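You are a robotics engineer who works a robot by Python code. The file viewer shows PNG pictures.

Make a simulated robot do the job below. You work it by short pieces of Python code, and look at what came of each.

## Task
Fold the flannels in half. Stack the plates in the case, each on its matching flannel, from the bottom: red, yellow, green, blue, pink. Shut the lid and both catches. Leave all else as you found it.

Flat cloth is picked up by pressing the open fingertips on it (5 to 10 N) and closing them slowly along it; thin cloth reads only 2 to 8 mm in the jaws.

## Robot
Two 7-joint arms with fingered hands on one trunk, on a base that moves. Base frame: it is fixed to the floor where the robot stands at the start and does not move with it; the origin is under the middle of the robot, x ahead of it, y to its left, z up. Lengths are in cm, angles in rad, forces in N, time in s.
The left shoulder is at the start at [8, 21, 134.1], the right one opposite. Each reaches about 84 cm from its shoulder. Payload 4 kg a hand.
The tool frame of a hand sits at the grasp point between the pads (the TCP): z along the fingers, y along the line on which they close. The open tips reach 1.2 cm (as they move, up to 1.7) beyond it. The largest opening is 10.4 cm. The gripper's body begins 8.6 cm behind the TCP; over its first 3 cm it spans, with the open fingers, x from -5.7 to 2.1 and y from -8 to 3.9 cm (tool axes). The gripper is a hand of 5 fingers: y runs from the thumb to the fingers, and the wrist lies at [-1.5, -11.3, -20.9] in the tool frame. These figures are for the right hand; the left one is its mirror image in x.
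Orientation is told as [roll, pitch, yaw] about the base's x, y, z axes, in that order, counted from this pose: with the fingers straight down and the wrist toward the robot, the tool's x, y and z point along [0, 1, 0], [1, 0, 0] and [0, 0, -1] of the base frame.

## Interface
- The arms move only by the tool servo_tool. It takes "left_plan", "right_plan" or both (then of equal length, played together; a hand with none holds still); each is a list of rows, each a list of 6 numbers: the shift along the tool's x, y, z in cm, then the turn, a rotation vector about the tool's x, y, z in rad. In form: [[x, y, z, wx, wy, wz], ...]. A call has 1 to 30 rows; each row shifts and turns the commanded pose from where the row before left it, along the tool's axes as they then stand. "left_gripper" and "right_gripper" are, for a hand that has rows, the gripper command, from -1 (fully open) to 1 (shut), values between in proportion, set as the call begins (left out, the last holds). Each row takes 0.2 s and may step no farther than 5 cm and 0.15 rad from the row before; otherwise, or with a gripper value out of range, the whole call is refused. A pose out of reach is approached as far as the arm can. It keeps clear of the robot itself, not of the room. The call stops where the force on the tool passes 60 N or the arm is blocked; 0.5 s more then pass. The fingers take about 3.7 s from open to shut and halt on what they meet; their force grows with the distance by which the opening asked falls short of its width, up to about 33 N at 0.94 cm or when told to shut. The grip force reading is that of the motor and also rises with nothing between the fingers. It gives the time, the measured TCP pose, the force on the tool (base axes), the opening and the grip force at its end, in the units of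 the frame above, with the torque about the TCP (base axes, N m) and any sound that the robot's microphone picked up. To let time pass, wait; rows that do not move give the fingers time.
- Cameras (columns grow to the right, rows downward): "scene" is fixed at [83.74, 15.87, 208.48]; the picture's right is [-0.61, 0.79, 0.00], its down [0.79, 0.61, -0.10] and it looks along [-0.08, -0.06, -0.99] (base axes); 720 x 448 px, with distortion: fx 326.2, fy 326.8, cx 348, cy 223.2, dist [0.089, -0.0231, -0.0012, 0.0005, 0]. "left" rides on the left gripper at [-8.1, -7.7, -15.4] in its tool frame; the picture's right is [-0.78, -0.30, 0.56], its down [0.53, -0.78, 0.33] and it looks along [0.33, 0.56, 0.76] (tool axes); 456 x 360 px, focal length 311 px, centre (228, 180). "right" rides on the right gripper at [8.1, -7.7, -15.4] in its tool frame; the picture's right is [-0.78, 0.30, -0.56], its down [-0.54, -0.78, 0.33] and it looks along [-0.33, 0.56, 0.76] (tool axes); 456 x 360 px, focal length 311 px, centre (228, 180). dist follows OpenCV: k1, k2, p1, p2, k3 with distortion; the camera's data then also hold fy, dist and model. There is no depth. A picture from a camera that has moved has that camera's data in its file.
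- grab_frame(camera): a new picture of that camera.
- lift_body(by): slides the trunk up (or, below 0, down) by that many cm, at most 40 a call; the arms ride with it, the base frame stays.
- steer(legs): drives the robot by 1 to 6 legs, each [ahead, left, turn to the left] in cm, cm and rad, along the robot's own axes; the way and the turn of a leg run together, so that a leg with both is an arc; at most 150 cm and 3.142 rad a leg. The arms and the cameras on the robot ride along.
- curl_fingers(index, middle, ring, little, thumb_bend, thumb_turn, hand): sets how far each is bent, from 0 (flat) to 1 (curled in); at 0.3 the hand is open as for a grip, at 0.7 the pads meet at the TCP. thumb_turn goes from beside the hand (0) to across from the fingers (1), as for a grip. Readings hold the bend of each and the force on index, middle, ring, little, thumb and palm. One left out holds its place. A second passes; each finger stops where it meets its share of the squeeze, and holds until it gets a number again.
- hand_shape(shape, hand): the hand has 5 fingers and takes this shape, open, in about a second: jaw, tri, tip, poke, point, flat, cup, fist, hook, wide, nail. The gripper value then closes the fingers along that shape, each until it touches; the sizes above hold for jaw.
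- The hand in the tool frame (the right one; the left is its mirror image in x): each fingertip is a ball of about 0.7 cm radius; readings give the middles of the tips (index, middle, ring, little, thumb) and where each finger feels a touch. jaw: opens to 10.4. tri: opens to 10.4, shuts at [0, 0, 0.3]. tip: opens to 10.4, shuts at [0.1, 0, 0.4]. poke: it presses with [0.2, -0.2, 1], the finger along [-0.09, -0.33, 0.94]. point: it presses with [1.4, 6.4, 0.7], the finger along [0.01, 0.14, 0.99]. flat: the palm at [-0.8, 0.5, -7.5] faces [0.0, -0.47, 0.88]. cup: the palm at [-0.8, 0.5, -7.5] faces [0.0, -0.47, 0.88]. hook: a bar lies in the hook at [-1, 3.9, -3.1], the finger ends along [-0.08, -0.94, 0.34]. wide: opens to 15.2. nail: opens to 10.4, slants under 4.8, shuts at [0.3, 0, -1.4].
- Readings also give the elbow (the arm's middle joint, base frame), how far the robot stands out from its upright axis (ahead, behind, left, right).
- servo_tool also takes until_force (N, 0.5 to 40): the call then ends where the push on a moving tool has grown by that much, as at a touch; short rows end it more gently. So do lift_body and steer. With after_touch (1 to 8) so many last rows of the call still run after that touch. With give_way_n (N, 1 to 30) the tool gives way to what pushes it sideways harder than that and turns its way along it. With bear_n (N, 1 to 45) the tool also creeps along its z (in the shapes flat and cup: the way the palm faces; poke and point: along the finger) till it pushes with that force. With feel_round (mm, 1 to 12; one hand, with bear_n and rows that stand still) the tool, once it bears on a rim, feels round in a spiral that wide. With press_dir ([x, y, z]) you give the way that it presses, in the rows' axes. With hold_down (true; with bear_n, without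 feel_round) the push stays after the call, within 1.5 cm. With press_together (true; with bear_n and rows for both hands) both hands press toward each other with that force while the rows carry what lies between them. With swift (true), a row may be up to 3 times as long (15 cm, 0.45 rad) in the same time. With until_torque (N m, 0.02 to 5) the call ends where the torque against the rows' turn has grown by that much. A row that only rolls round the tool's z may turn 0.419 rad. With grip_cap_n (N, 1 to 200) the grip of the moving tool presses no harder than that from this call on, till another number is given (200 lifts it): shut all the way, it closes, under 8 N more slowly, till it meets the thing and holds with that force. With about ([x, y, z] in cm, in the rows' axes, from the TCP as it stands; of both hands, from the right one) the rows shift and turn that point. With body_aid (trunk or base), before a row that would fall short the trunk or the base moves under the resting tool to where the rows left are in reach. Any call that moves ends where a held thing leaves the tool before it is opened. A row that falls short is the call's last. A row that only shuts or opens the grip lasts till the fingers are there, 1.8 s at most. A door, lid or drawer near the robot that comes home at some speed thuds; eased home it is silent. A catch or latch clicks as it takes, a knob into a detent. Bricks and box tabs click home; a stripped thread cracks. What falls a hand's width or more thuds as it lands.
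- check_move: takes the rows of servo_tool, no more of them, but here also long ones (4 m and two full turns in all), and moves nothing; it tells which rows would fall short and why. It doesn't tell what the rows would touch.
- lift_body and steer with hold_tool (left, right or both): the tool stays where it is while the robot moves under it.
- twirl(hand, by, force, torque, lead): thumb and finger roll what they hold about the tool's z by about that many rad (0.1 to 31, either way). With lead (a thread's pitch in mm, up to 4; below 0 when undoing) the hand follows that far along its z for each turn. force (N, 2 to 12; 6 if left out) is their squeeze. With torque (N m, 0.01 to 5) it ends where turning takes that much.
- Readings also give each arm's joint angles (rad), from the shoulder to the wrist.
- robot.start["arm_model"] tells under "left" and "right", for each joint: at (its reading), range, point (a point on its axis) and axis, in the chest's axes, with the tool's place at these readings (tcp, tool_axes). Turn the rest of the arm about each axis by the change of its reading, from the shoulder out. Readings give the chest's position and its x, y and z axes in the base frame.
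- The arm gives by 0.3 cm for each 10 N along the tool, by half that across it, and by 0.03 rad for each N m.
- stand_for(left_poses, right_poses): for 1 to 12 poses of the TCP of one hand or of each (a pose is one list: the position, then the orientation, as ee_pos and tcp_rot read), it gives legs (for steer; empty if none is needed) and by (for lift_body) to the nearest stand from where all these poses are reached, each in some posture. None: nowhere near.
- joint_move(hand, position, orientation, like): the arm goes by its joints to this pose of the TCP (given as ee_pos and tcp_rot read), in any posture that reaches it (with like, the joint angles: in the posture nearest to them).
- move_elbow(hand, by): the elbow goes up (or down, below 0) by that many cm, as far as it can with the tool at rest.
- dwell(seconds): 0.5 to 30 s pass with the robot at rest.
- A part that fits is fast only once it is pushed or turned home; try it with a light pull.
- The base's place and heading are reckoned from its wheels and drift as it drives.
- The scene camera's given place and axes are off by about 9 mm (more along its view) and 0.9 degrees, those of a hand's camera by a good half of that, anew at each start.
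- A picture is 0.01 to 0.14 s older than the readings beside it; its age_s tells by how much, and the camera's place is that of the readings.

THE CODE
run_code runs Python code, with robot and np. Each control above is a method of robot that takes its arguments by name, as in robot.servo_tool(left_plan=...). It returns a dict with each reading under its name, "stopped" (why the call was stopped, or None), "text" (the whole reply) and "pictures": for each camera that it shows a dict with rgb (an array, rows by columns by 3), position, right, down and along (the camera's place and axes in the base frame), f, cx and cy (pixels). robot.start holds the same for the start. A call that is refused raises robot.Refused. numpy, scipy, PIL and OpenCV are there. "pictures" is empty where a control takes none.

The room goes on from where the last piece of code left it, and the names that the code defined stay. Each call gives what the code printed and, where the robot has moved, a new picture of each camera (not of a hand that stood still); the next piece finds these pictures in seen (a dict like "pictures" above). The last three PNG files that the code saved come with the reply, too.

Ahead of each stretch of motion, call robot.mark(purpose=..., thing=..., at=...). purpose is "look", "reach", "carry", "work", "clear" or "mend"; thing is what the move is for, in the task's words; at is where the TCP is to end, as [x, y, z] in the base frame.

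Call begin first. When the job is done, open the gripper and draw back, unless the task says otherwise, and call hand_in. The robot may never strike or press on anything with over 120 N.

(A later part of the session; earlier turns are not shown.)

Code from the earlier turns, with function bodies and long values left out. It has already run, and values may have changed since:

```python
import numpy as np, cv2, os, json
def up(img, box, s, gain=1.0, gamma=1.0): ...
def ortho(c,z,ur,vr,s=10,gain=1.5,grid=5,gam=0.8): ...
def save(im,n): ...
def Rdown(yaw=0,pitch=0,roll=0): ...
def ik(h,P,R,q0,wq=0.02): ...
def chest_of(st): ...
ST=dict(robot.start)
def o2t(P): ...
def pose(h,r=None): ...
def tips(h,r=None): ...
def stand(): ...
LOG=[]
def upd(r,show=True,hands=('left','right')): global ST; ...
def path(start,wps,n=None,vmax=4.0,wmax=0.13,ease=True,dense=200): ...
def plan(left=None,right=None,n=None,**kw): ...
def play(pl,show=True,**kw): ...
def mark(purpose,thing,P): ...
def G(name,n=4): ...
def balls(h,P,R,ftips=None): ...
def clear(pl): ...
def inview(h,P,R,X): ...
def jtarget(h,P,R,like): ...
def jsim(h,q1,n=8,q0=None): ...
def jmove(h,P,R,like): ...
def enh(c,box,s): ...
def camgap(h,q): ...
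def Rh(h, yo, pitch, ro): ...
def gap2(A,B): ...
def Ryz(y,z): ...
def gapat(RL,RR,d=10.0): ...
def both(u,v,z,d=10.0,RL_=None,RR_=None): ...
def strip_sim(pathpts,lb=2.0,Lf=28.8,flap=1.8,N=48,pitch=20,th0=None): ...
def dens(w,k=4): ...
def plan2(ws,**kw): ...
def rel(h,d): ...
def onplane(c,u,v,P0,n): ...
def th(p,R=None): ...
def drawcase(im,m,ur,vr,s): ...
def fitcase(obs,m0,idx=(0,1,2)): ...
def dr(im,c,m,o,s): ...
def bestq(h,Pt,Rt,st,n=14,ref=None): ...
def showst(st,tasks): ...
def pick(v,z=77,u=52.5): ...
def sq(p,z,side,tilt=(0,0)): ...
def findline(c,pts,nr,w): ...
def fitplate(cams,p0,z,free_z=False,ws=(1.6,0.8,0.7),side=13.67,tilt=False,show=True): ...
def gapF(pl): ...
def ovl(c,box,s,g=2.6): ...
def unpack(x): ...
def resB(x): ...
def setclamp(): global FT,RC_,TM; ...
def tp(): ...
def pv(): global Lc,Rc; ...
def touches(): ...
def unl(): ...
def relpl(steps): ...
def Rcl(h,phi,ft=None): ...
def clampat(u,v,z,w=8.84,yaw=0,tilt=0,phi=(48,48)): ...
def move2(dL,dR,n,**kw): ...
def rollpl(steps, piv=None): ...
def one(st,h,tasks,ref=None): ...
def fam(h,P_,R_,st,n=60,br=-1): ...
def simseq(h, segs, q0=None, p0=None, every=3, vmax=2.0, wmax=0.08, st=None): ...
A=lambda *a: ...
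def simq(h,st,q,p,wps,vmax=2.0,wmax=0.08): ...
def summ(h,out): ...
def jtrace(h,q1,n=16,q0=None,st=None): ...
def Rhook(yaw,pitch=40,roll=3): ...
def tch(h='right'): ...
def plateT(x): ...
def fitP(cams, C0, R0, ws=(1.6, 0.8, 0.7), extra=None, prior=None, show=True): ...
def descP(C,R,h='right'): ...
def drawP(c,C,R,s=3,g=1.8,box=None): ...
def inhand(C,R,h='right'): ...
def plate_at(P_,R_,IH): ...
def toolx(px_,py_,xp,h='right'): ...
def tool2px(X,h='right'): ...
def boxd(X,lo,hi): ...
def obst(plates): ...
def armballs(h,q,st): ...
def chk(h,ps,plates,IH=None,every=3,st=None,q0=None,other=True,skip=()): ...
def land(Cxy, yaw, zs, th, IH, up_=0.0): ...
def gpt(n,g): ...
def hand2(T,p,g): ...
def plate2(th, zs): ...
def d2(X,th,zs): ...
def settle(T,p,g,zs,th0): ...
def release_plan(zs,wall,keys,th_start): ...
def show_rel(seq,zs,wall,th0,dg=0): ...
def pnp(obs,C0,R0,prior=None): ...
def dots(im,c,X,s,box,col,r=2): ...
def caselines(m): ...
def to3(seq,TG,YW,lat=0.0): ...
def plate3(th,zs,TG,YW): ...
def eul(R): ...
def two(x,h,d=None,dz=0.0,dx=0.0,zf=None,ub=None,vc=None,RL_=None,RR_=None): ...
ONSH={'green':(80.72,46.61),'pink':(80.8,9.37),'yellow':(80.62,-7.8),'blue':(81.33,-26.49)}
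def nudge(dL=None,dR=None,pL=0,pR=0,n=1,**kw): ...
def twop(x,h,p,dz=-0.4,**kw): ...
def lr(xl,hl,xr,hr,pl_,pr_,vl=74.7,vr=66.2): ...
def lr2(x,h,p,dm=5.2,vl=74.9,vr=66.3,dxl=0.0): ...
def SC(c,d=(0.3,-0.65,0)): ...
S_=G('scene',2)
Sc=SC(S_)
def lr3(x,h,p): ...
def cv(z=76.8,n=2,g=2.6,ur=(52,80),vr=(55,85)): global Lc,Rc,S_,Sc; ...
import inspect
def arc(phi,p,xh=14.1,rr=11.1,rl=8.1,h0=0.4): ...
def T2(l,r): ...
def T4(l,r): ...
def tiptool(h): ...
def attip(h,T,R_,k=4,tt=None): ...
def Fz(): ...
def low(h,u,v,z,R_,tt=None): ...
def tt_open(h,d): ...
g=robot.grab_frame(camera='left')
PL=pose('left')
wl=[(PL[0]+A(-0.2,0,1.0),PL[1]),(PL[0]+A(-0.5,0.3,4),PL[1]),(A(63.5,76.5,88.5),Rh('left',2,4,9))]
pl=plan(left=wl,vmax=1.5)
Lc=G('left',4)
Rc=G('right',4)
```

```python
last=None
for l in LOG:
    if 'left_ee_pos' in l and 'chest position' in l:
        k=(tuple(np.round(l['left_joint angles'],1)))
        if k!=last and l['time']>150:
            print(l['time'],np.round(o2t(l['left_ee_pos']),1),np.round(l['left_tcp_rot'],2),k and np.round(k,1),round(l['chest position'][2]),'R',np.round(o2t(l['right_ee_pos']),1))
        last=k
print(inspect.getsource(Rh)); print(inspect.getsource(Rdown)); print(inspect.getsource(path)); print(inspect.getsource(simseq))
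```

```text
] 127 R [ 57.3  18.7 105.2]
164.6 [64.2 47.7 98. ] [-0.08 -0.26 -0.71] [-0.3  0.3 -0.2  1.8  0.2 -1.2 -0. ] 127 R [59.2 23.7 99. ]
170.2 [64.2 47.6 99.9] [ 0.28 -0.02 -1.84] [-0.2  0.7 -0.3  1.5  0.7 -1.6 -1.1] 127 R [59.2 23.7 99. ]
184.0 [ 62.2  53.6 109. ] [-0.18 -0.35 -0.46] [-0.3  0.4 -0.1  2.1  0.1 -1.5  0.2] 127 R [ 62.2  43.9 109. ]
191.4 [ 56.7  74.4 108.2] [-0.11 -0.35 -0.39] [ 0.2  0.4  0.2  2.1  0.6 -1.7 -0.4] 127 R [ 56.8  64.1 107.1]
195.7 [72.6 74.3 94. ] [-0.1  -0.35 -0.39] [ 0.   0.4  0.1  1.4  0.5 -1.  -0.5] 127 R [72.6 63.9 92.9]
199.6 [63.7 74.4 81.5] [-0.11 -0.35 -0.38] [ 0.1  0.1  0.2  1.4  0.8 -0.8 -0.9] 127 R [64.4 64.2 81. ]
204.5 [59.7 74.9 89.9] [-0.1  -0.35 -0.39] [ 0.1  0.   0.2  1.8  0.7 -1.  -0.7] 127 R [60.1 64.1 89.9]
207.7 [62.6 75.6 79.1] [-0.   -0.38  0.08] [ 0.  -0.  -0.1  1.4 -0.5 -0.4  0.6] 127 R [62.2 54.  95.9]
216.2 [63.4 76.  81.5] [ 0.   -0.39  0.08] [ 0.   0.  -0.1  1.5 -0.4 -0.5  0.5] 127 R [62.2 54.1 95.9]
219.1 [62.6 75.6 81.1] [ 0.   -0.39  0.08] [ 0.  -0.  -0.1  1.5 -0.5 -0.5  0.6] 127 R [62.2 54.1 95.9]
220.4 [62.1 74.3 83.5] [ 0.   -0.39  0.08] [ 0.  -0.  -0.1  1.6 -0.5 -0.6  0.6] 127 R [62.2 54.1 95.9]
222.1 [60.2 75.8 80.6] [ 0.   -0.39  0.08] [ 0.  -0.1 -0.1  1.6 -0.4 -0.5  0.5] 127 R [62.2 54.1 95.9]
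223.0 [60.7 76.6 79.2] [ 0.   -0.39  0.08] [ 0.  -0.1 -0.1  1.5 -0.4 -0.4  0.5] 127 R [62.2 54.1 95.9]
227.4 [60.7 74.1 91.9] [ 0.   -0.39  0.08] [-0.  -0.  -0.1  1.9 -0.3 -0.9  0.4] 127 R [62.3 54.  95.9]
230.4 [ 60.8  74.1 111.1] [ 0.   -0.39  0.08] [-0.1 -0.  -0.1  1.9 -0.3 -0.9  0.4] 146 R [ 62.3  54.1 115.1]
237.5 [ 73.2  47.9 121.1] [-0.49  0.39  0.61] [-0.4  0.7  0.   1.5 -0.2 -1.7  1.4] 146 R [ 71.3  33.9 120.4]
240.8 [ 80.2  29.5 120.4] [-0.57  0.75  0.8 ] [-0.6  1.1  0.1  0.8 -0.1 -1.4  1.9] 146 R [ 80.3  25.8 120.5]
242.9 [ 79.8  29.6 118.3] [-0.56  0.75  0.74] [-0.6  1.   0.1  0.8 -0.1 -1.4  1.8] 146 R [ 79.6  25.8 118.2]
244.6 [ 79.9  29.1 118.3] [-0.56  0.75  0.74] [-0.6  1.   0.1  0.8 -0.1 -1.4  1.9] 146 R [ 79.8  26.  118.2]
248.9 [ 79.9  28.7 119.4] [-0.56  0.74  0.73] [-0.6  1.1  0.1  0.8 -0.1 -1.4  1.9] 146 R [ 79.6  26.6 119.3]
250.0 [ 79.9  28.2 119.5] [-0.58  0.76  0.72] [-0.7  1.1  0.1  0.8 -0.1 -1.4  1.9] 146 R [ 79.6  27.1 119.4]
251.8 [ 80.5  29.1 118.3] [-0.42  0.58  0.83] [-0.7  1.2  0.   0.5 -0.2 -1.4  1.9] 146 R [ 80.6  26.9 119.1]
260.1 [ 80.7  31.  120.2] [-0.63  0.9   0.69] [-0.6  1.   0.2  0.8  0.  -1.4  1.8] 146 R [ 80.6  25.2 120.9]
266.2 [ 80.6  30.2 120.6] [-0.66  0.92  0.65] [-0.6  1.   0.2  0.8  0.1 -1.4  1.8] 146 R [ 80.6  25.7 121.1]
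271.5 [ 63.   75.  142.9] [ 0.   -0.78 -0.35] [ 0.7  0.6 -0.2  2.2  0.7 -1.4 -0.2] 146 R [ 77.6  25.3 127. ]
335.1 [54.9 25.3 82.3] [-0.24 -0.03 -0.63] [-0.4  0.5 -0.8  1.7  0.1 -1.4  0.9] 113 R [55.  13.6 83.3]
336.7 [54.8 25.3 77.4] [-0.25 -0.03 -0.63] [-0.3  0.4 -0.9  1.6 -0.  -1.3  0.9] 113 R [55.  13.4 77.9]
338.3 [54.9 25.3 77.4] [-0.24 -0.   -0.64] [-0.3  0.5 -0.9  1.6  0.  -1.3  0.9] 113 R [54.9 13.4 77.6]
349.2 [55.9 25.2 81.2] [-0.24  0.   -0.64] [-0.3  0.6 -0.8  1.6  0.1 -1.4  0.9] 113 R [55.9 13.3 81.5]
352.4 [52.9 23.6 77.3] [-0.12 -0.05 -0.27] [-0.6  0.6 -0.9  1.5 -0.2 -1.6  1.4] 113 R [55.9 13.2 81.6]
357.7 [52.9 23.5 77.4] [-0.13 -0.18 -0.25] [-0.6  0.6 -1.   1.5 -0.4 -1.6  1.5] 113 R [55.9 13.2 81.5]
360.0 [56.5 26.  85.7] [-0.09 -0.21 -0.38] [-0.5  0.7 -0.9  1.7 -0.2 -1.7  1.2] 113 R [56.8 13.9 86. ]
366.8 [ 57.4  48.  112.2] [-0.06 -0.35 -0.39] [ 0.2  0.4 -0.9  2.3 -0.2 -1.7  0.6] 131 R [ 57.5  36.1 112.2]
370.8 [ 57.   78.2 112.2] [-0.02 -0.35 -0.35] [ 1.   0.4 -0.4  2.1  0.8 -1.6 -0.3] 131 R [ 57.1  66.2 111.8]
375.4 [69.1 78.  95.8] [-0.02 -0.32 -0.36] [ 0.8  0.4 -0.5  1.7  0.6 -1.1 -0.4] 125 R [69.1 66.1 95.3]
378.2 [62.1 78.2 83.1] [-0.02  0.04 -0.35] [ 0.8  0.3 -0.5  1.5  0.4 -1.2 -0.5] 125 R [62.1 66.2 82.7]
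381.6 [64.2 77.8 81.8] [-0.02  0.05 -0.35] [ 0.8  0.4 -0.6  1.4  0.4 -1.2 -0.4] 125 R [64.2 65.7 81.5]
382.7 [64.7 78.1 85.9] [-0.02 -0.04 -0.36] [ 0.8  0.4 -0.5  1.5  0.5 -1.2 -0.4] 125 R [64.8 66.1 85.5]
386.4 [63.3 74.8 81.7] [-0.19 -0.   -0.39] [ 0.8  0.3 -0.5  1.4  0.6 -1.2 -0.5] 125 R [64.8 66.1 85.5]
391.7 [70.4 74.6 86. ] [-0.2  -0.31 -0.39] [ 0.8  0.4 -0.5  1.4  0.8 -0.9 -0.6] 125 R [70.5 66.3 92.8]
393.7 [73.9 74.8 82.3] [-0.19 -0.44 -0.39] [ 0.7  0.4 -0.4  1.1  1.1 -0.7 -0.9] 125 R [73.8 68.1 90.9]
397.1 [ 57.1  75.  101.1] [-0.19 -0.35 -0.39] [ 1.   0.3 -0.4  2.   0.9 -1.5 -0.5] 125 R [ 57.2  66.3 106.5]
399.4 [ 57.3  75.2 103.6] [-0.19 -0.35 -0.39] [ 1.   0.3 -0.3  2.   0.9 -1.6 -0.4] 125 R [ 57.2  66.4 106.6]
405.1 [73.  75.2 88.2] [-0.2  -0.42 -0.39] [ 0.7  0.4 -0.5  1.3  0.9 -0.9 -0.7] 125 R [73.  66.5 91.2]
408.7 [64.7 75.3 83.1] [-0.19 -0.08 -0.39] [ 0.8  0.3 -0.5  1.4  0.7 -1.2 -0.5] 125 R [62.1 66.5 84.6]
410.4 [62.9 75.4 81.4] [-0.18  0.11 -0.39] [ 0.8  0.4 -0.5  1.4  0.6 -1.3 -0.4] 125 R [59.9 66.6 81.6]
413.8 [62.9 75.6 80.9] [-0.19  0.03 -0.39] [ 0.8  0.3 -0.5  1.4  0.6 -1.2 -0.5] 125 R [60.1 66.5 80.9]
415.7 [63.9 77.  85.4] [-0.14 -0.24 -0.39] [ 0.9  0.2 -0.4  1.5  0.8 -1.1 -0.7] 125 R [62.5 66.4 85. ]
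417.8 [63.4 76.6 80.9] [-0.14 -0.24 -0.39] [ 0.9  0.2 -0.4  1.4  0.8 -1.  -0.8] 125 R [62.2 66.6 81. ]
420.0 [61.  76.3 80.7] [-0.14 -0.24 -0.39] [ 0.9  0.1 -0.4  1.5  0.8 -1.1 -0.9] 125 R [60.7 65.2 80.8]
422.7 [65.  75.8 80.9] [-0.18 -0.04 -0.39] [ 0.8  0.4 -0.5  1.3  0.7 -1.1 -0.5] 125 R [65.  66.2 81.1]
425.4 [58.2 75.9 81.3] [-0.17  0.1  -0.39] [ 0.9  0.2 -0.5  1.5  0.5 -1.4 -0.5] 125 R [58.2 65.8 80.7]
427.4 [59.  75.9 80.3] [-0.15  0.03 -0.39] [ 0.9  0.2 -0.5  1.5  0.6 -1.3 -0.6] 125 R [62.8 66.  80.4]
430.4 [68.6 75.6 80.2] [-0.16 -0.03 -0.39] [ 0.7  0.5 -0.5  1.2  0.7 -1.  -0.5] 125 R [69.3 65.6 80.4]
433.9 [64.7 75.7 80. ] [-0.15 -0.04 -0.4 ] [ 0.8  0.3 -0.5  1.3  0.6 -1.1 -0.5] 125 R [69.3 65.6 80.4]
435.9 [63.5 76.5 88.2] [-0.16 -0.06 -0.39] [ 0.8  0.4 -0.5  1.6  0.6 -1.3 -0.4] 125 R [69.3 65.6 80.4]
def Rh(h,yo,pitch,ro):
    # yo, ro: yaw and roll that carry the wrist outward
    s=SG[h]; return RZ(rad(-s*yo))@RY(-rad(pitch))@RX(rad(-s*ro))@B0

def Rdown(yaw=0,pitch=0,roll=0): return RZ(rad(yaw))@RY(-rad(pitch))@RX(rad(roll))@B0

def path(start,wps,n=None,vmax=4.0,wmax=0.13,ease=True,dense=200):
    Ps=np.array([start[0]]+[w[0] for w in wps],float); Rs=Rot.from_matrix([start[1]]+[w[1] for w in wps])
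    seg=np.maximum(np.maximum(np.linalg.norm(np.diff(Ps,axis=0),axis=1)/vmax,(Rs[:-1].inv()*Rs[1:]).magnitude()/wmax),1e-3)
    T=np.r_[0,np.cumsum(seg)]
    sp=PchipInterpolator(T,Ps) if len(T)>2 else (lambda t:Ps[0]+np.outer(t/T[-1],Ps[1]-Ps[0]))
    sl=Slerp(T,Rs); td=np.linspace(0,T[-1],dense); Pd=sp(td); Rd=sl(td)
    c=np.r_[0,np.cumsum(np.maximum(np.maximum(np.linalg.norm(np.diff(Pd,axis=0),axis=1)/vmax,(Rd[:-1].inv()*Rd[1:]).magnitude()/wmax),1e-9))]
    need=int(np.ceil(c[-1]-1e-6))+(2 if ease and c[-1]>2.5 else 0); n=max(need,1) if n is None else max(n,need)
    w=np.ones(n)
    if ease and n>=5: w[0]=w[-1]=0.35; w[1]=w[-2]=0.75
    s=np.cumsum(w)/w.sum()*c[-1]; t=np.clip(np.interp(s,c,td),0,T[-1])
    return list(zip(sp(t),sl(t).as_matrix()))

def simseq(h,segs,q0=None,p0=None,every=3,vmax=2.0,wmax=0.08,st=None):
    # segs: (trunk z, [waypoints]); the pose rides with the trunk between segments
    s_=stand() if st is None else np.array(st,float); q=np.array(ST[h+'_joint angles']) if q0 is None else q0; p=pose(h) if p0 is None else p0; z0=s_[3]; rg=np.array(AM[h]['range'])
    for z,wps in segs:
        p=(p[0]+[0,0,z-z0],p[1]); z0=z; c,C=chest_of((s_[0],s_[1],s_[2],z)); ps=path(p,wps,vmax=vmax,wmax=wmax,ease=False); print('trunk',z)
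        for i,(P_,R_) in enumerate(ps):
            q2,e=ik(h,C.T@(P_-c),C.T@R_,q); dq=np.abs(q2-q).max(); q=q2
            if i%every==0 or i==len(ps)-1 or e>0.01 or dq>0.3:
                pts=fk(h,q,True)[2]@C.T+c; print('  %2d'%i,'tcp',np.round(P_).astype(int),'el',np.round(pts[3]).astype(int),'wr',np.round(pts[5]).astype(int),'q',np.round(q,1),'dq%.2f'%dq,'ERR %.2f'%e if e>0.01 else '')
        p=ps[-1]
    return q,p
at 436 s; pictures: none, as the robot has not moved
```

```python
PL,PR=pose('left'),pose('right')
LPARK=(A(63,75,122),Rh('left',0,45,0))
wl=[(A(63,76.5,97),Rh('left',2,14,8)),(A(62.5,76,110),Rh('left',0,32,4)),LPARK]
Rp=Rh('right',12,-2.4,3); tt=tt_open('right',5.9)
def midtip(h,T,R_,tt): return (np.array(T,float)-R_@((tt[0]+tt[1])/2),R_)
Pp=midtip('right',(72.35,69.1,79.3),Rp,tt); print(np.round(Pp[0]+tt@Rp.T,2))
wr=[(PR[0]+A(0,0,2.2),PR[1]),(PR[0]+A(0,0.3,3.0),Rh('right',12,-3,18)),(Pp[0]+A(0.2,0,3.0),Rp)]
pl=plan(left=wl,right=wr,vmax=3.2)
print(len(pl['left']),clear(pl))
for h in pl: 
    print(h); q=chk(h,pl[h],ONSH,other=False)
```

```text
[[72.18 69.93 79.39]
 [72.52 68.27 79.21]
 [69.74 65.73 85.35]
 [69.87 64.55 85.77]
 [66.59 67.87 79.65]]
13 [ 7.5  7.8  8.   7.6  6.6  5.5  5.1  5.7  7.4  9.8 11.3 12.1 12.6]
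left
 0 [63.4 76.5 89.3] q [ 0.8  0.4 -0.5  1.6  0.6 -1.3 -0.4] dq0.01  hand 1.9 side#2 
 3 [63.  76.5 97.6] q [ 0.9  0.4 -0.4  1.8  0.7 -1.4 -0.4] dq0.07  hand 2.3 side#2 
 6 [ 62.6  76.2 106.6] q [ 0.9  0.4 -0.4  2.   0.8 -1.4 -0.3] dq0.06  hand 4.1 side#2 
 9 [ 62.6  75.6 115.7] q [ 0.9  0.5 -0.4  2.1  0.8 -1.3 -0.2] dq0.05  hand 5.9 side#2 
12 [ 63.  75. 122.] q [ 0.8  0.7 -0.3  2.2  0.7 -1.3 -0.1] dq0.02  hand 7.2 side#2 
right
 0 [69.3 65.6 80.7] q [-0.3  0.8 -0.9  0.7  0.3 -0.7  1.1] dq0.02  hand 1.6 lidlo#6 
 3 [69.3 65.7 83. ] q [-0.3  0.9 -0.9  0.8  0.3 -0.8  1.1] dq0.04  hand 1.6 lidlo#6 
 6 [69.3 66.4 83.3] q [-0.4  0.9 -0.9  0.7  0.3 -0.9  1.1] dq0.04  hand 1.7 lidlo#6 
 9 [69.5 67.5 83.2] q [-0.5  1.  -0.9  0.5  0.3 -0.9  1.1] dq0.08  hand 1.6 lidlo#6 
12 [69.8 68.5 82.8] q [-0.7  1.1 -0.9  0.3  0.3 -0.9  1.1] dq0.05  hand 1.5 lidlo#6
at 436 s; pictures: none, as the robot has not moved
```

```python
for yaw,ro in((12,10),(12,14),(14,14),(12,18)):
    Rp=Rh('right',yaw,-2.0,ro); Pp=attip('right',(72.5,68.4,79.25),Rp,1,tt)
    ps=path(PR,[(PR[0]+A(0,0,2.2),PR[1]),(Pp[0]+A(0.2,0,3.0),Rp),Pp],vmax=2)
    print(yaw,ro,np.round(Pp[0]+tt[[0,1,4]]@Rp.T,2).tolist()); chk('right',ps,ONSH,other=False,every=20)
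```

```text
12 10 [[72.17, 70.03, 79.64], [72.5, 68.4, 79.25], [66.57, 67.98, 79.75]]
 0 [69.3 65.6 81. ] q [-0.3  0.8 -0.9  0.7  0.3 -0.8  1.1] dq0.02  hand 1.6 lidlo#6 
 6 [69.6 68.6 79.9] q [-0.6  1.  -0.9  0.3  0.3 -0.8  1.2] dq0.03  hand 1.6 lidlo#6 
12 14 [[72.18, 70.01, 79.75], [72.5, 68.4, 79.25], [66.58, 67.96, 79.81]]
 0 [69.3 65.6 80.9] q [-0.3  0.8 -0.9  0.7  0.3 -0.8  1.1] dq0.02  hand 1.6 lidlo#6 
 6 [69.6 68.6 80. ] q [-0.6  1.  -0.9  0.4  0.3 -0.7  1.2] dq0.02  hand 1.5 lidlo#6 
14 14 [[72.12, 69.99, 79.75], [72.5, 68.4, 79.25], [66.6, 67.75, 79.81]]
 0 [69.3 65.6 80.9] q [-0.3  0.8 -0.9  0.7  0.3 -0.8  1.1] dq0.02  hand 1.6 lidlo#6 
 6 [69.6 68.5 80. ] q [-0.5  1.  -0.9  0.4  0.3 -0.7  1.1] dq0.02  hand 1.4 lidlo#6 
12 18 [[72.19, 69.97, 79.86], [72.5, 68.4, 79.25], [66.59, 67.93, 79.86]]
 0 [69.3 65.6 80.9] q [-0.3  0.8 -0.9  0.7  0.3 -0.8  1.1] dq0.02  hand 1.6 lidlo#6 
 6 [69.6 68.5 80. ] q [-0.5  1.  -0.9  0.5  0.3 -0.7  1.2] dq0.02  hand 1.4 lidlo#6
at 436 s; pictures: none, as the robot has not moved
```

```python
pl=plan(right=[(PR[0]+A(-2.6,0,-0.1),PR[1])],n=4)
mark('mend','yellow flannel',pl['right'][-1][0])
r=play(pl,show=False)
PR=pose('right')
Rp=Rh('right',6,-2.0,8); Pp=attip('right',(70.5,68.6,79.25),Rp,1,tt)
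wr=[(PR[0]+A(0.3,0,2.6),PR[1]),(PR[0]+A(0.8,0.6,4.2),Rh('right',10,-3,17)),(Pp[0]+A(0.5,0,4.2),Rp)]
pl=plan(left=wl,right=wr,vmax=3.2)
print(len(pl['left']),clear(pl)); chk('right',pl['right'],ONSH,other=False,every=6)
mark('mend','yellow flannel',wr[-1][0])
r=play(pl,right_gripper=0.15); print(tips('right')[[0,1,4]]); cv(79.2,2)
```

```text
13 [ 6.   7.2  8.1  8.4  7.5  6.1  5.2  5.2  6.4  8.4 10.9 11.7 12.1]
 0 [66.7 65.6 80.6] q [-0.3  0.8 -1.   0.8  0.3 -0.8  1.2] dq0.02  hand 2.5 cR#6 
 6 [67.5 66.2 84.5] q [-0.4  0.9 -1.   0.9  0.3 -1.   1.2] dq0.03  hand 3.5 lidlo#6 
12 [68.1 69.1 84.1] q [-0.6  1.1 -0.9  0.5  0.3 -1.   1.3] dq0.04  hand 3.3 lidlo#6 
t 441.0 stopped None stand [ 16.81  39.08   8.35 125.17]
  | left joints allow a turn about the tool's z of: [3.142, -1.571]
  | right joints allow a turn about the tool's z of: [0.349, -1.396]
  | stops so far: 2, the hardest at 64 N
  left tcp [ 62.92  74.98 122.  ] F [ 3.14 -1.64 -0.3 ] gap 6.23 ff [0.0, 0.1, 0.0, 0.0, 0.0, 0.1] el [ 30.4   75.45 100.4 ] q [ 0.85  0.66 -0.33  2.19  0.76 -1.34 -0.07]
  right tcp [68.08 69.08 83.95] F [-1.45 -0.41  0.2 ] gap 4.5 ff [0.1, 0.1, 0.0, 0.0, 0.0, 0.1] el [ 47.38  35.35 109.  ] q [-0.61  1.04 -0.93  0.52  0.23 -1.02  1.31]
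[[70.81 70.27 83.65]
 [71.14 68.63 83.31]
 [65.1  68.85 83.8 ]]
at 441 s; pictures: scene, right, left, a.png, b.png
```

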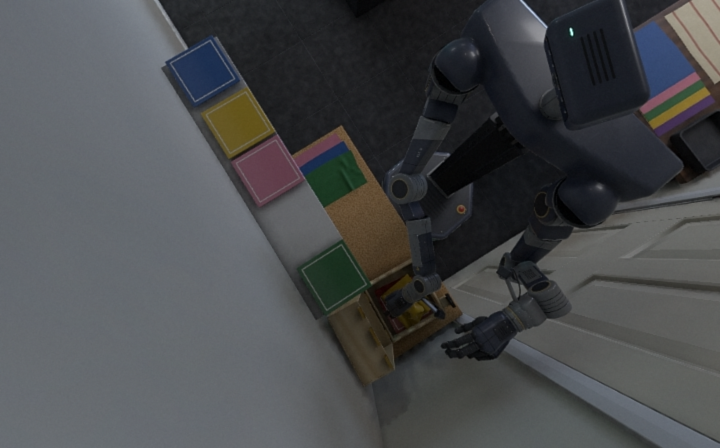

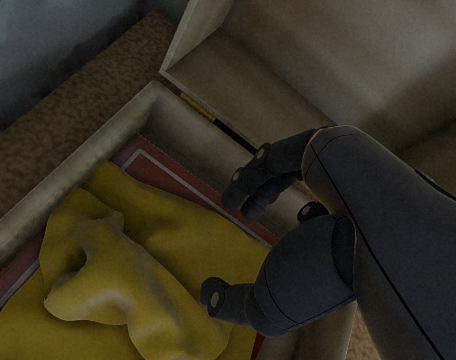

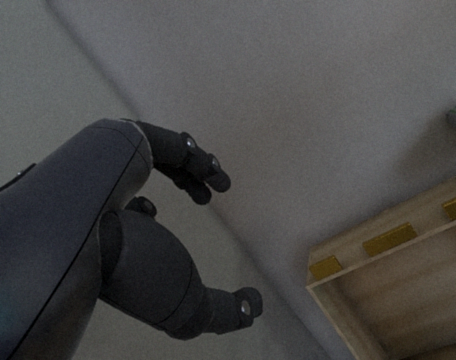

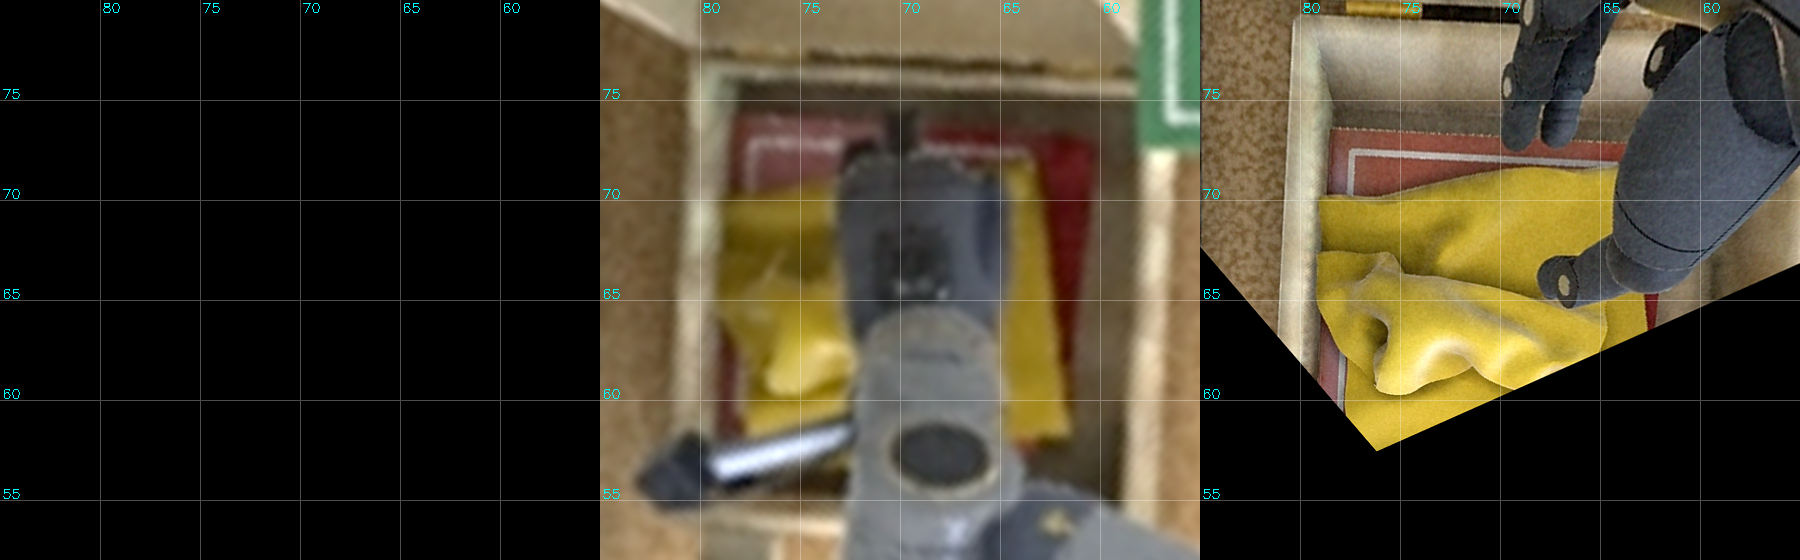

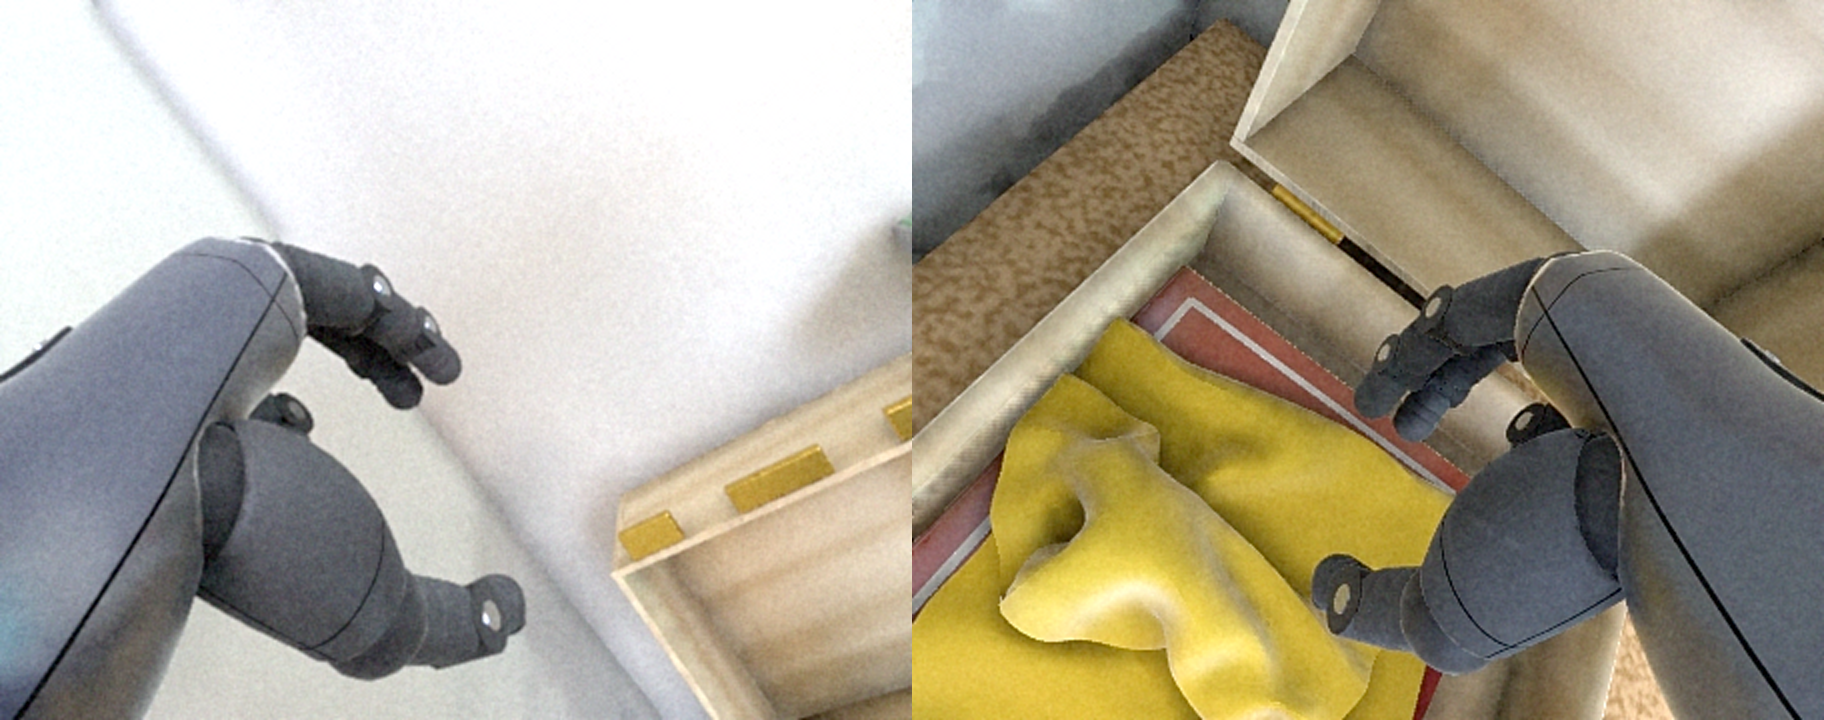

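```python
TTR=tiptool('right')
mark('reach','yellow flannel',A(68.9,68.9,79.9))
Rp=Rh('right',4,-1.6,8); Pp=attip('right',(71.85,68.4,79.27),Rp,1,TTR)
print(np.round(Pp[0]+TTR[[0,1,4]]@Rp.T,2))
pl=plan(right=[(Pp[0]+A(0,0,4.0),Rp)],n=2); r=play(pl,show=False)
r=robot.lift_body(by=-3.3); upd(r,True,('right',))
pl=plan(right=[Pp],n=3); r=play(pl); print(tips('right')[[0,1,4]])
def rv(z=79.2,n=2,g=2.6,ur=(52,80),vr=(55,85)):
    global Rc,S_,Sc
    Rc=G('right',n);S_=G('scene',n); Sc=SC(S_)
    save(np.hstack([ortho(c,z,ur,vr,20,g) for c in (Sc,Rc)]),'a.png')
    save(up(Rc['rgb'],(0,0,456,360),2.5,g,0.75),'b.png')
rv()
```

```text
[[71.58 70.06 79.6 ]
 [71.85 68.4  79.27]
 [65.82 68.86 79.7 ]]
t 442.9 stopped None stand [ 16.81  39.08   8.35 121.89]
  | stops so far: 2, the hardest at 64 N
  right tcp [68.77 68.96 80.65] F [-0.13  0.06  0.4 ] gap 4.5 ff [0.1, 0.0, 0.0, 0.0, 0.0, 0.1] el [ 47.32  36.08 106.4 ] q [-0.63  1.07 -0.94  0.46  0.24 -1.02  1.34]
t 443.9 stopped None stand [ 16.81  39.08   8.35 121.89]
  | right joints allow a turn about the tool's z of: [0.175, -1.396]
  | stops so far: 2, the hardest at 64 N
  right tcp [68.83 69.02 79.98] F [-0.77  0.68  2.5 ] gap 4.52 ff [0.1, 1.9, 0.1, 0.0, 0.0, 0.0] el [ 47.06  36.19 106.3 ] q [-0.64  1.06 -0.94  0.44  0.23 -0.99  1.35]
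[[71.6  70.11 79.72]
 [71.85 68.44 79.46]
 [65.85 68.89 79.79]]
at 444 s; pictures: scene, right, left, a.png, b.png
```

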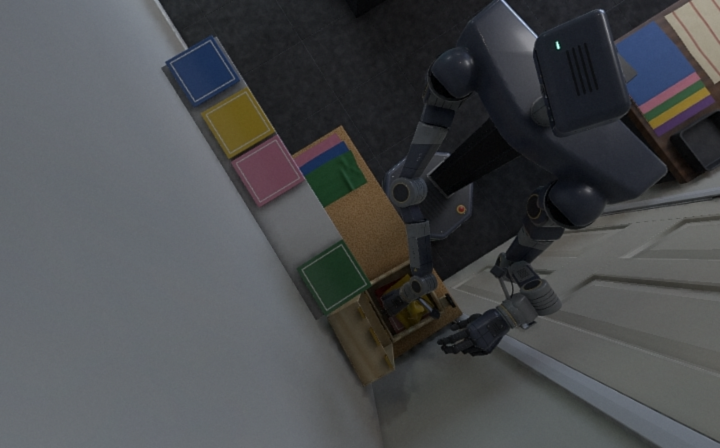

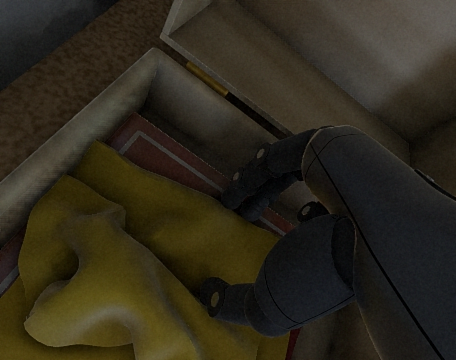

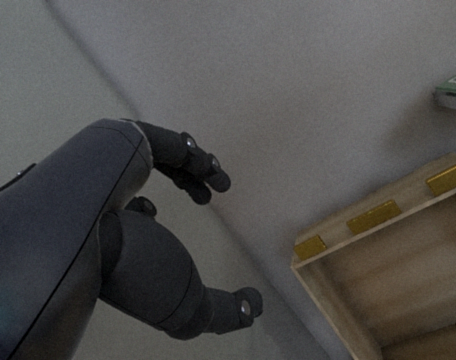

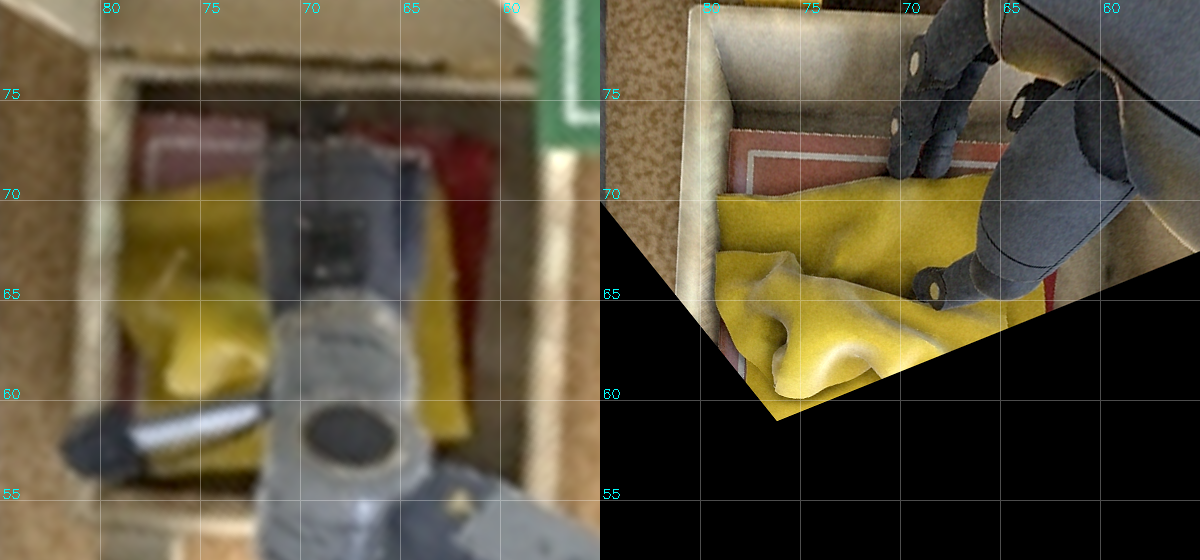

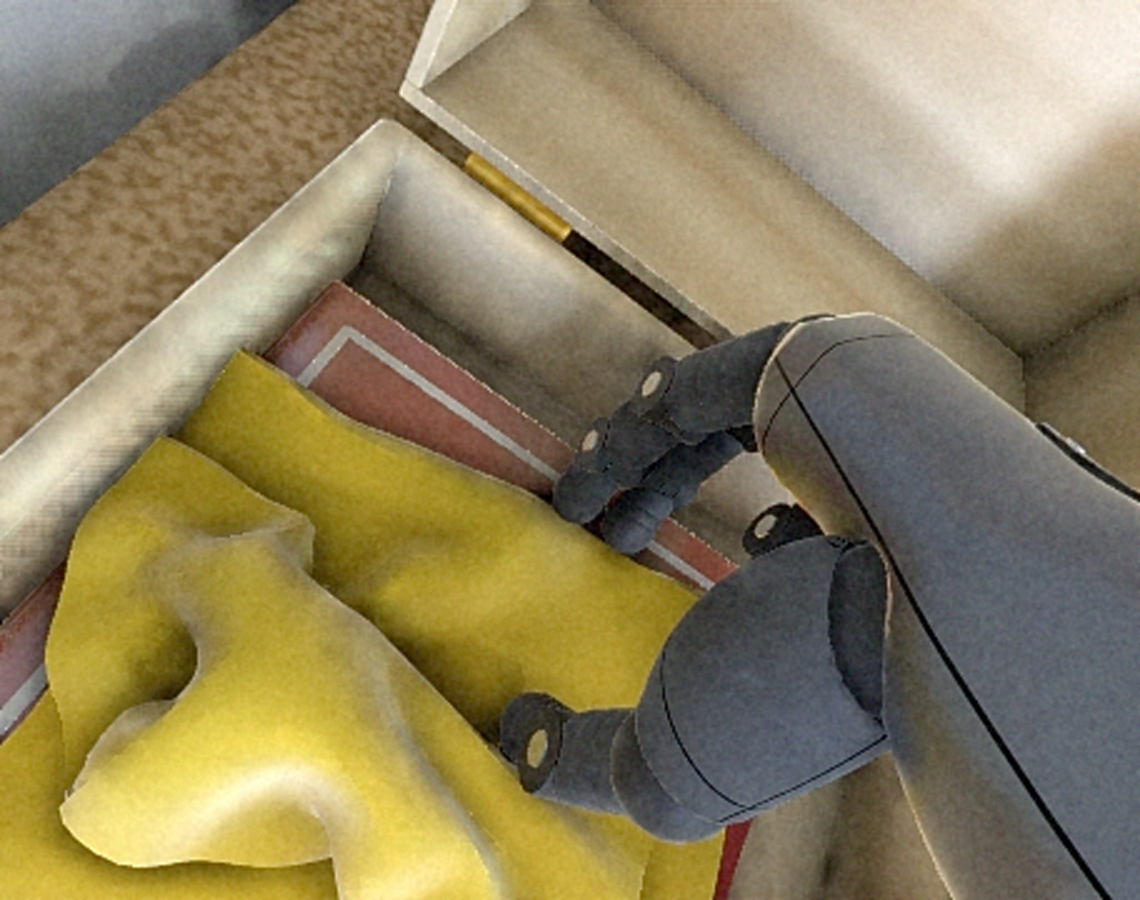

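```python
r=nudge(None,(0,0,-0.06),0,2.0,n=1); print(tips('right')[[0,1,4]])
```

```text
t 444.4 stopped None stand [ 16.81  39.08   8.35 121.89]
  | right joints allow a turn about the tool's z of: [0.175, -0.873]
  | stops so far: 2, the hardest at 64 N
  right tcp [68.79 69.03 79.98] F [-0.37  1.04  3.2 ] gap 4.41 ff [0.0, 1.0, 0.1, 0.1, 0.0, 0.0] el [ 47.04  35.97 105.9 ] q [-0.64  1.05 -0.96  0.46  0.19 -0.99  1.41]
[[71.58 70.1  79.82]
 [71.73 68.42 79.48]
 [65.82 68.94 79.69]]
at 444 s; pictures: scene
```

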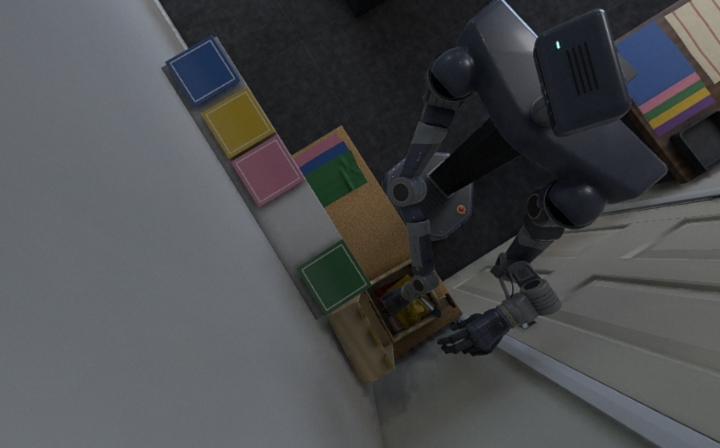

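```python
mark('mend','yellow flannel',pose('right')[0])
r=nudge(None,(0,0,-0.03),0,0,n=11,right_gripper=1.0,grip_cap_n=14); print(tips('right')[[0,1,4]],ST['right_finger_force']); rv()
```

```text
t 448.6 stopped None stand [ 16.81  39.08   8.35 121.89]
  | right joints allow a turn about the tool's z of: [0.175, -0.873]
  | stops so far: 2, the hardest at 64 N
  right tcp [68.84 69.1  80.11] F [-0.41  1.45  5.5 ] gap 0.0 ff [0.0, 4.5, 0.1, 0.0, 0.1, 0.0] el [ 47.04  35.97 106.  ] q [-0.64  1.05 -0.96  0.46  0.19 -0.99  1.4 ]
[[69.06 69.96 79.77]
 [69.25 68.36 79.46]
 [67.69 69.01 79.73]] 14.1
at 449 s; pictures: scene, right, a.png, b.png
```

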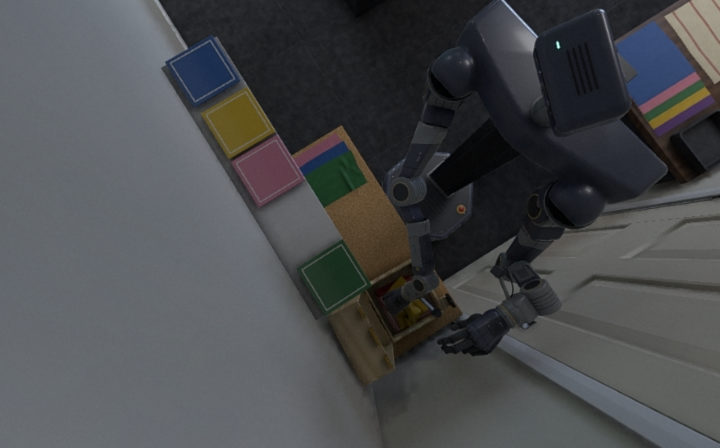

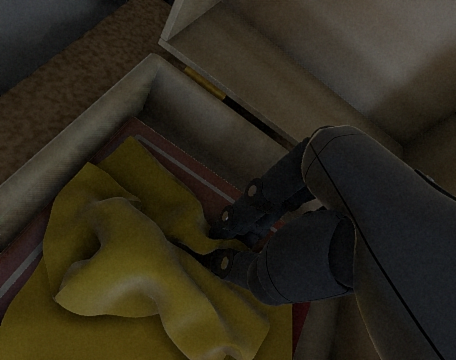

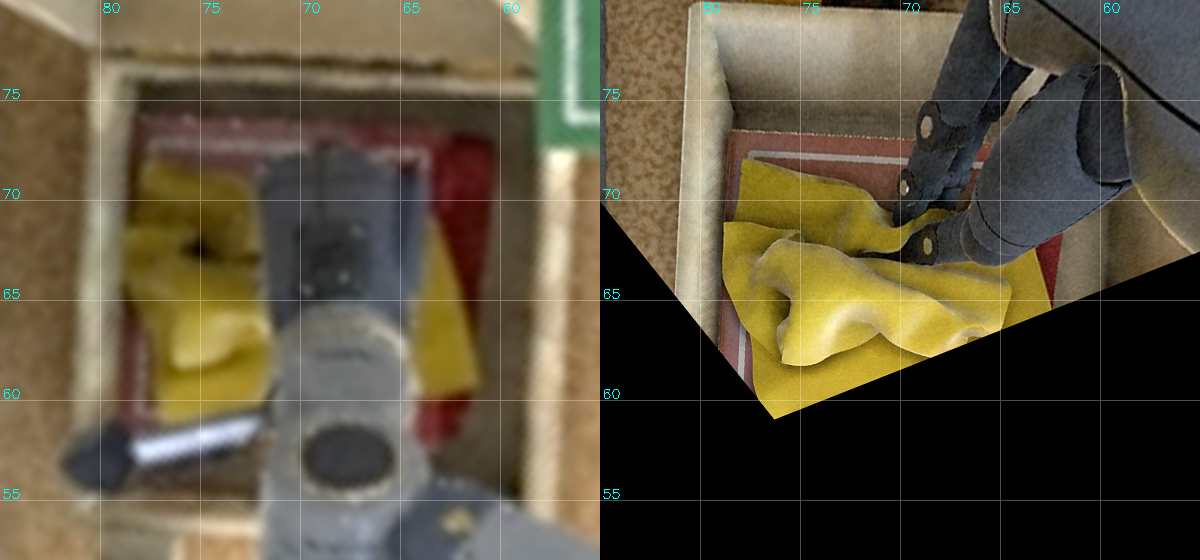

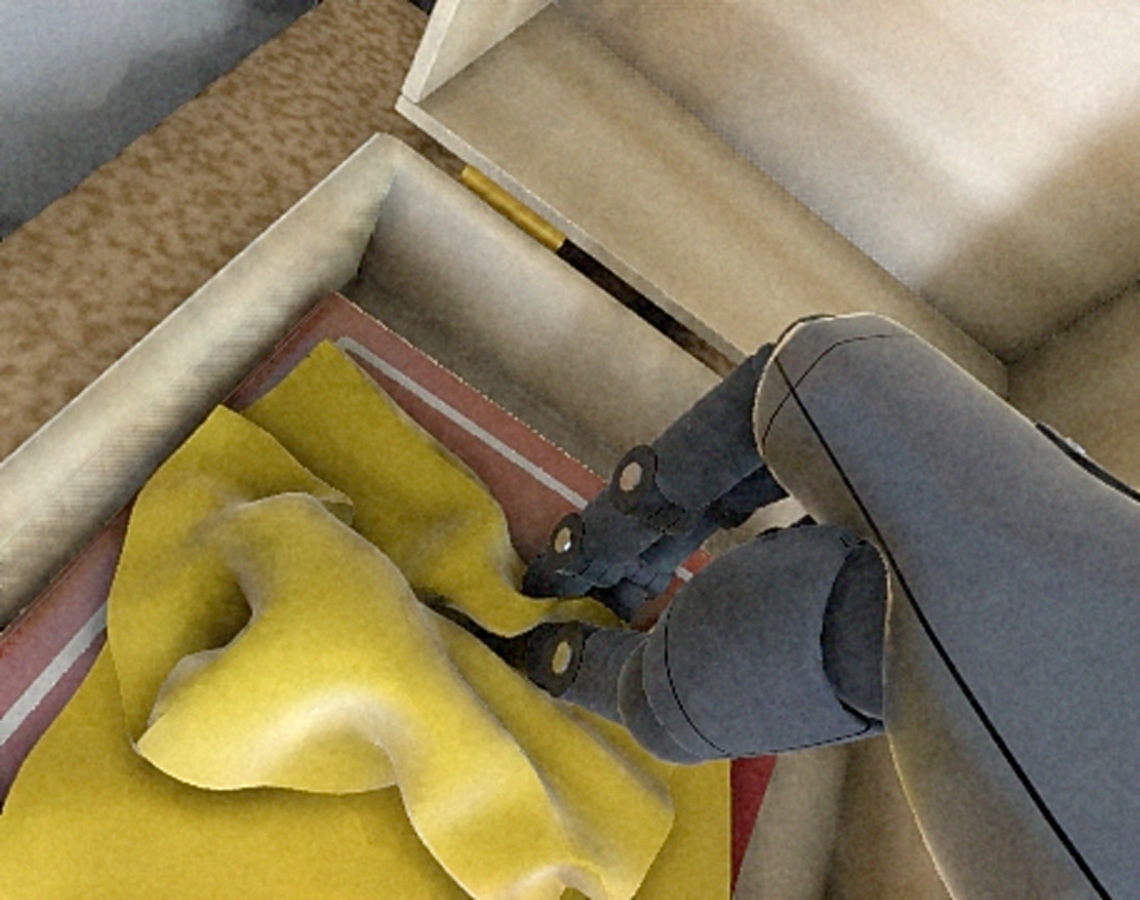

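```python
PR=pose('right')
wr=[(PR[0]+A(-0.5,0,3),PR[1]),(A(65.5,69.5,90),Rh('right',3,4,6)),(A(63,70,97.5),Rh('right',2,8,4))]
pl=plan(right=wr,vmax=1.8)
print(len(pl['right'])); chk('right',pl['right'],ONSH,every=2); print(pose('left')[0])
```

```text
13
 0 [68.8 69.1 80.7] q [-0.6  1.1 -1.   0.5  0.2 -1.   1.4] dq0.01  hand 2.9 table#8 
 2 [68.2 69.1 83.5] q [-0.6  1.1 -1.   0.6  0.2 -1.1  1.4] dq0.07  hand 3.6 lidlo#6 
 4 [67.  69.2 86.6] q [-0.6  1.1 -1.   0.7  0.2 -1.2  1.4] dq0.06  hand 5.5 lidlo#6 
 6 [65.7 69.5 89.6] q [-0.6  1.1 -1.   0.8  0.2 -1.3  1.4] dq0.05  hand 7.5 other#0 
 8 [64.6 69.7 92.6] q [-0.6  1.1 -1.   0.9  0.1 -1.4  1.4] dq0.05  hand 6.0 other#0 
10 [63.5 69.9 95.8] q [-0.6  1.2 -1.   0.9  0.1 -1.5  1.4] dq0.04  hand 2.8 other#0 
12 [63.  70.  97.5] q [-0.6  1.2 -1.   0.9  0.1 -1.6  1.4] dq0.01  hand 1.0 other#0 
[ 62.91  74.92 118.72]
at 449 s; pictures: none, as the robot has not moved
```

```python
def chk2(pl,plates,every=3,IH=None):
    st=stand(); c,C=chest_of(st); q={h:np.array(ST[h+'_joint angles']) for h in('left','right')}; B=obst(plates); n=len(list(pl.values())[0]); worst=9
    B['lever']=((27,81.5,102.5),(41,89,105.5)); B['arch']=((45.5,86.5,0),(51.5,89,220))
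    for i in range(n):
        hb={};s='';bad=False
        for h in q:
            P_,R_=pl[h][i] if h in pl else pose(h)
            if h in pl:
                q2,e=ik(h,C.T@(P_-c),C.T@R_,q[h]); dq=np.abs(q2-q[h]).max(); q[h]=q2
            hb[h]=balls(h,P_,R_)+armballs(h,q[h],st)
            if h in pl:
                X=np.array([b[0] for b in hb[h]]); rr=np.array([b[1] for b in hb[h]])
                d=sorted([((boxd(X,*b)-rr).min(),nm,int((boxd(X,*b)-rr).argmin())) for nm,b in B.items()])[0]
                s+=' %s %s q%s %s%.1f %s#%d'%(h[0],np.round(P_,1),np.round(q[h],1),'ERR ' if e>0.01 else '',*d); bad|=e>0.01 or dq>0.3 or d[0]<1; worst=min(worst,d[0],-9 if e>0.01 else 9)
        do=min(np.linalg.norm(a-b)-ra-rb for a,ra in hb['left'] for b,rb in hb['right']); worst=min(worst,do)
        if i%every==0 or i==n-1 or bad or do<1.5: print('%2d'%i,s,'| apart %.1f'%do)
    return worst
wl=[(A(66,75.5,130),Rh('left',0,52,0))]
pl=plan(left=wl,right=wr,vmax=1.8)
print(chk2(pl,ONSH))
```

```text
0  l [ 63.   74.9 119.1] q[ 0.8  0.7 -0.3  2.2  0.7 -1.3 -0.1] 1.2 lever#20 r [68.8 69.1 80.7] q[-0.6  1.1 -1.   0.5  0.2 -1.   1.4] 2.9 table#8 | apart 12.8
 1  l [ 63.2  75.  119.8] q[ 0.8  0.7 -0.3  2.2  0.7 -1.3 -0. ] 0.8 lever#20 r [68.6 69.1 81.9] q[-0.6  1.1 -1.   0.5  0.2 -1.   1.4] 3.2 lidlo#6 | apart 12.5
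 2  l [ 63.5  75.  120.8] q[ 0.8  0.7 -0.3  2.1  0.7 -1.3 -0. ] 0.3 lever#20 r [68.2 69.1 83.5] q[-0.6  1.1 -1.   0.6  0.2 -1.1  1.4] 3.6 lidlo#6 | apart 12.2
 3  l [ 63.8  75.1 121.8] q[ 0.8  0.8 -0.3  2.1  0.7 -1.3 -0. ] -0.2 lever#20 r [67.7 69.2 85.1] q[-0.6  1.1 -1.   0.6  0.2 -1.2  1.4] 4.4 lidlo#6 | apart 12.0
 4  l [ 64.   75.1 122.8] q[ 0.8  0.8 -0.3  2.1  0.7 -1.3  0. ] -0.6 lever#18 r [67.  69.2 86.6] q[-0.6  1.1 -1.   0.7  0.2 -1.2  1.4] 5.5 lidlo#6 | apart 12.0
 5  l [ 64.3  75.2 123.9] q[ 0.8  0.8 -0.3  2.1  0.8 -1.3  0. ] -1.4 lever#18 r [66.3 69.4 88.1] q[-0.6  1.1 -1.   0.8  0.2 -1.3  1.4] 6.8 lidmid#6 | apart 12.0
 6  l [ 64.6  75.2 124.9] q[ 0.8  0.9 -0.3  2.1  0.8 -1.3  0. ] -2.1 lever#18 r [65.7 69.5 89.6] q[-0.6  1.1 -1.   0.8  0.2 -1.3  1.4] 7.5 lidmid#6 | apart 11.7
 7  l [ 64.9  75.3 125.9] q[ 0.8  0.9 -0.3  2.1  0.8 -1.3  0. ] -2.8 lever#18 r [65.1 69.6 91.1] q[-0.6  1.1 -1.   0.8  0.2 -1.4  1.4] 8.2 lidmid#6 | apart 10.5
 8  l [ 65.1  75.3 126.9] q[ 0.8  0.9 -0.3  2.1  0.8 -1.3  0.1] -3.3 lever#18 r [64.6 69.7 92.6] q[-0.6  1.1 -1.   0.9  0.1 -1.4  1.4] 8.8 arch#0 | apart 9.4
 9  l [ 65.4  75.4 127.9] q[ 0.8  1.  -0.3  2.   0.8 -1.3  0.1] -3.6 lever#18 r [64.  69.8 94.2] q[-0.6  1.1 -1.   0.9  0.1 -1.5  1.4] 8.4 arch#0 | apart 8.4
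10  l [ 65.7  75.4 128.9] q[ 0.8  1.  -0.3  2.   0.8 -1.3  0.1] -3.9 lever#18 r [63.5 69.9 95.8] q[-0.6  1.2 -1.   0.9  0.1 -1.5  1.4] 8.0 arch#0 | apart 7.4
11  l [ 65.9  75.5 129.6] q[ 0.8  1.  -0.3  2.   0.8 -1.3  0.1] -4.1 lever#18 r [63.2 70.  96.9] q[-0.6  1.2 -1.   0.9  0.1 -1.6  1.4] 7.8 arch#0 | apart 6.7
12  l [ 66.   75.5 130. ] q[ 0.8  1.  -0.3  2.   0.8 -1.3  0.1] -4.2 lever#18 r [63.  70.  97.5] q[-0.6  1.2 -1.   0.9  0.1 -1.6  1.4] 7.6 arch#0 | apart 6.4
-4.246268695020888
at 449 s; pictures: none, as the robot has not moved
```

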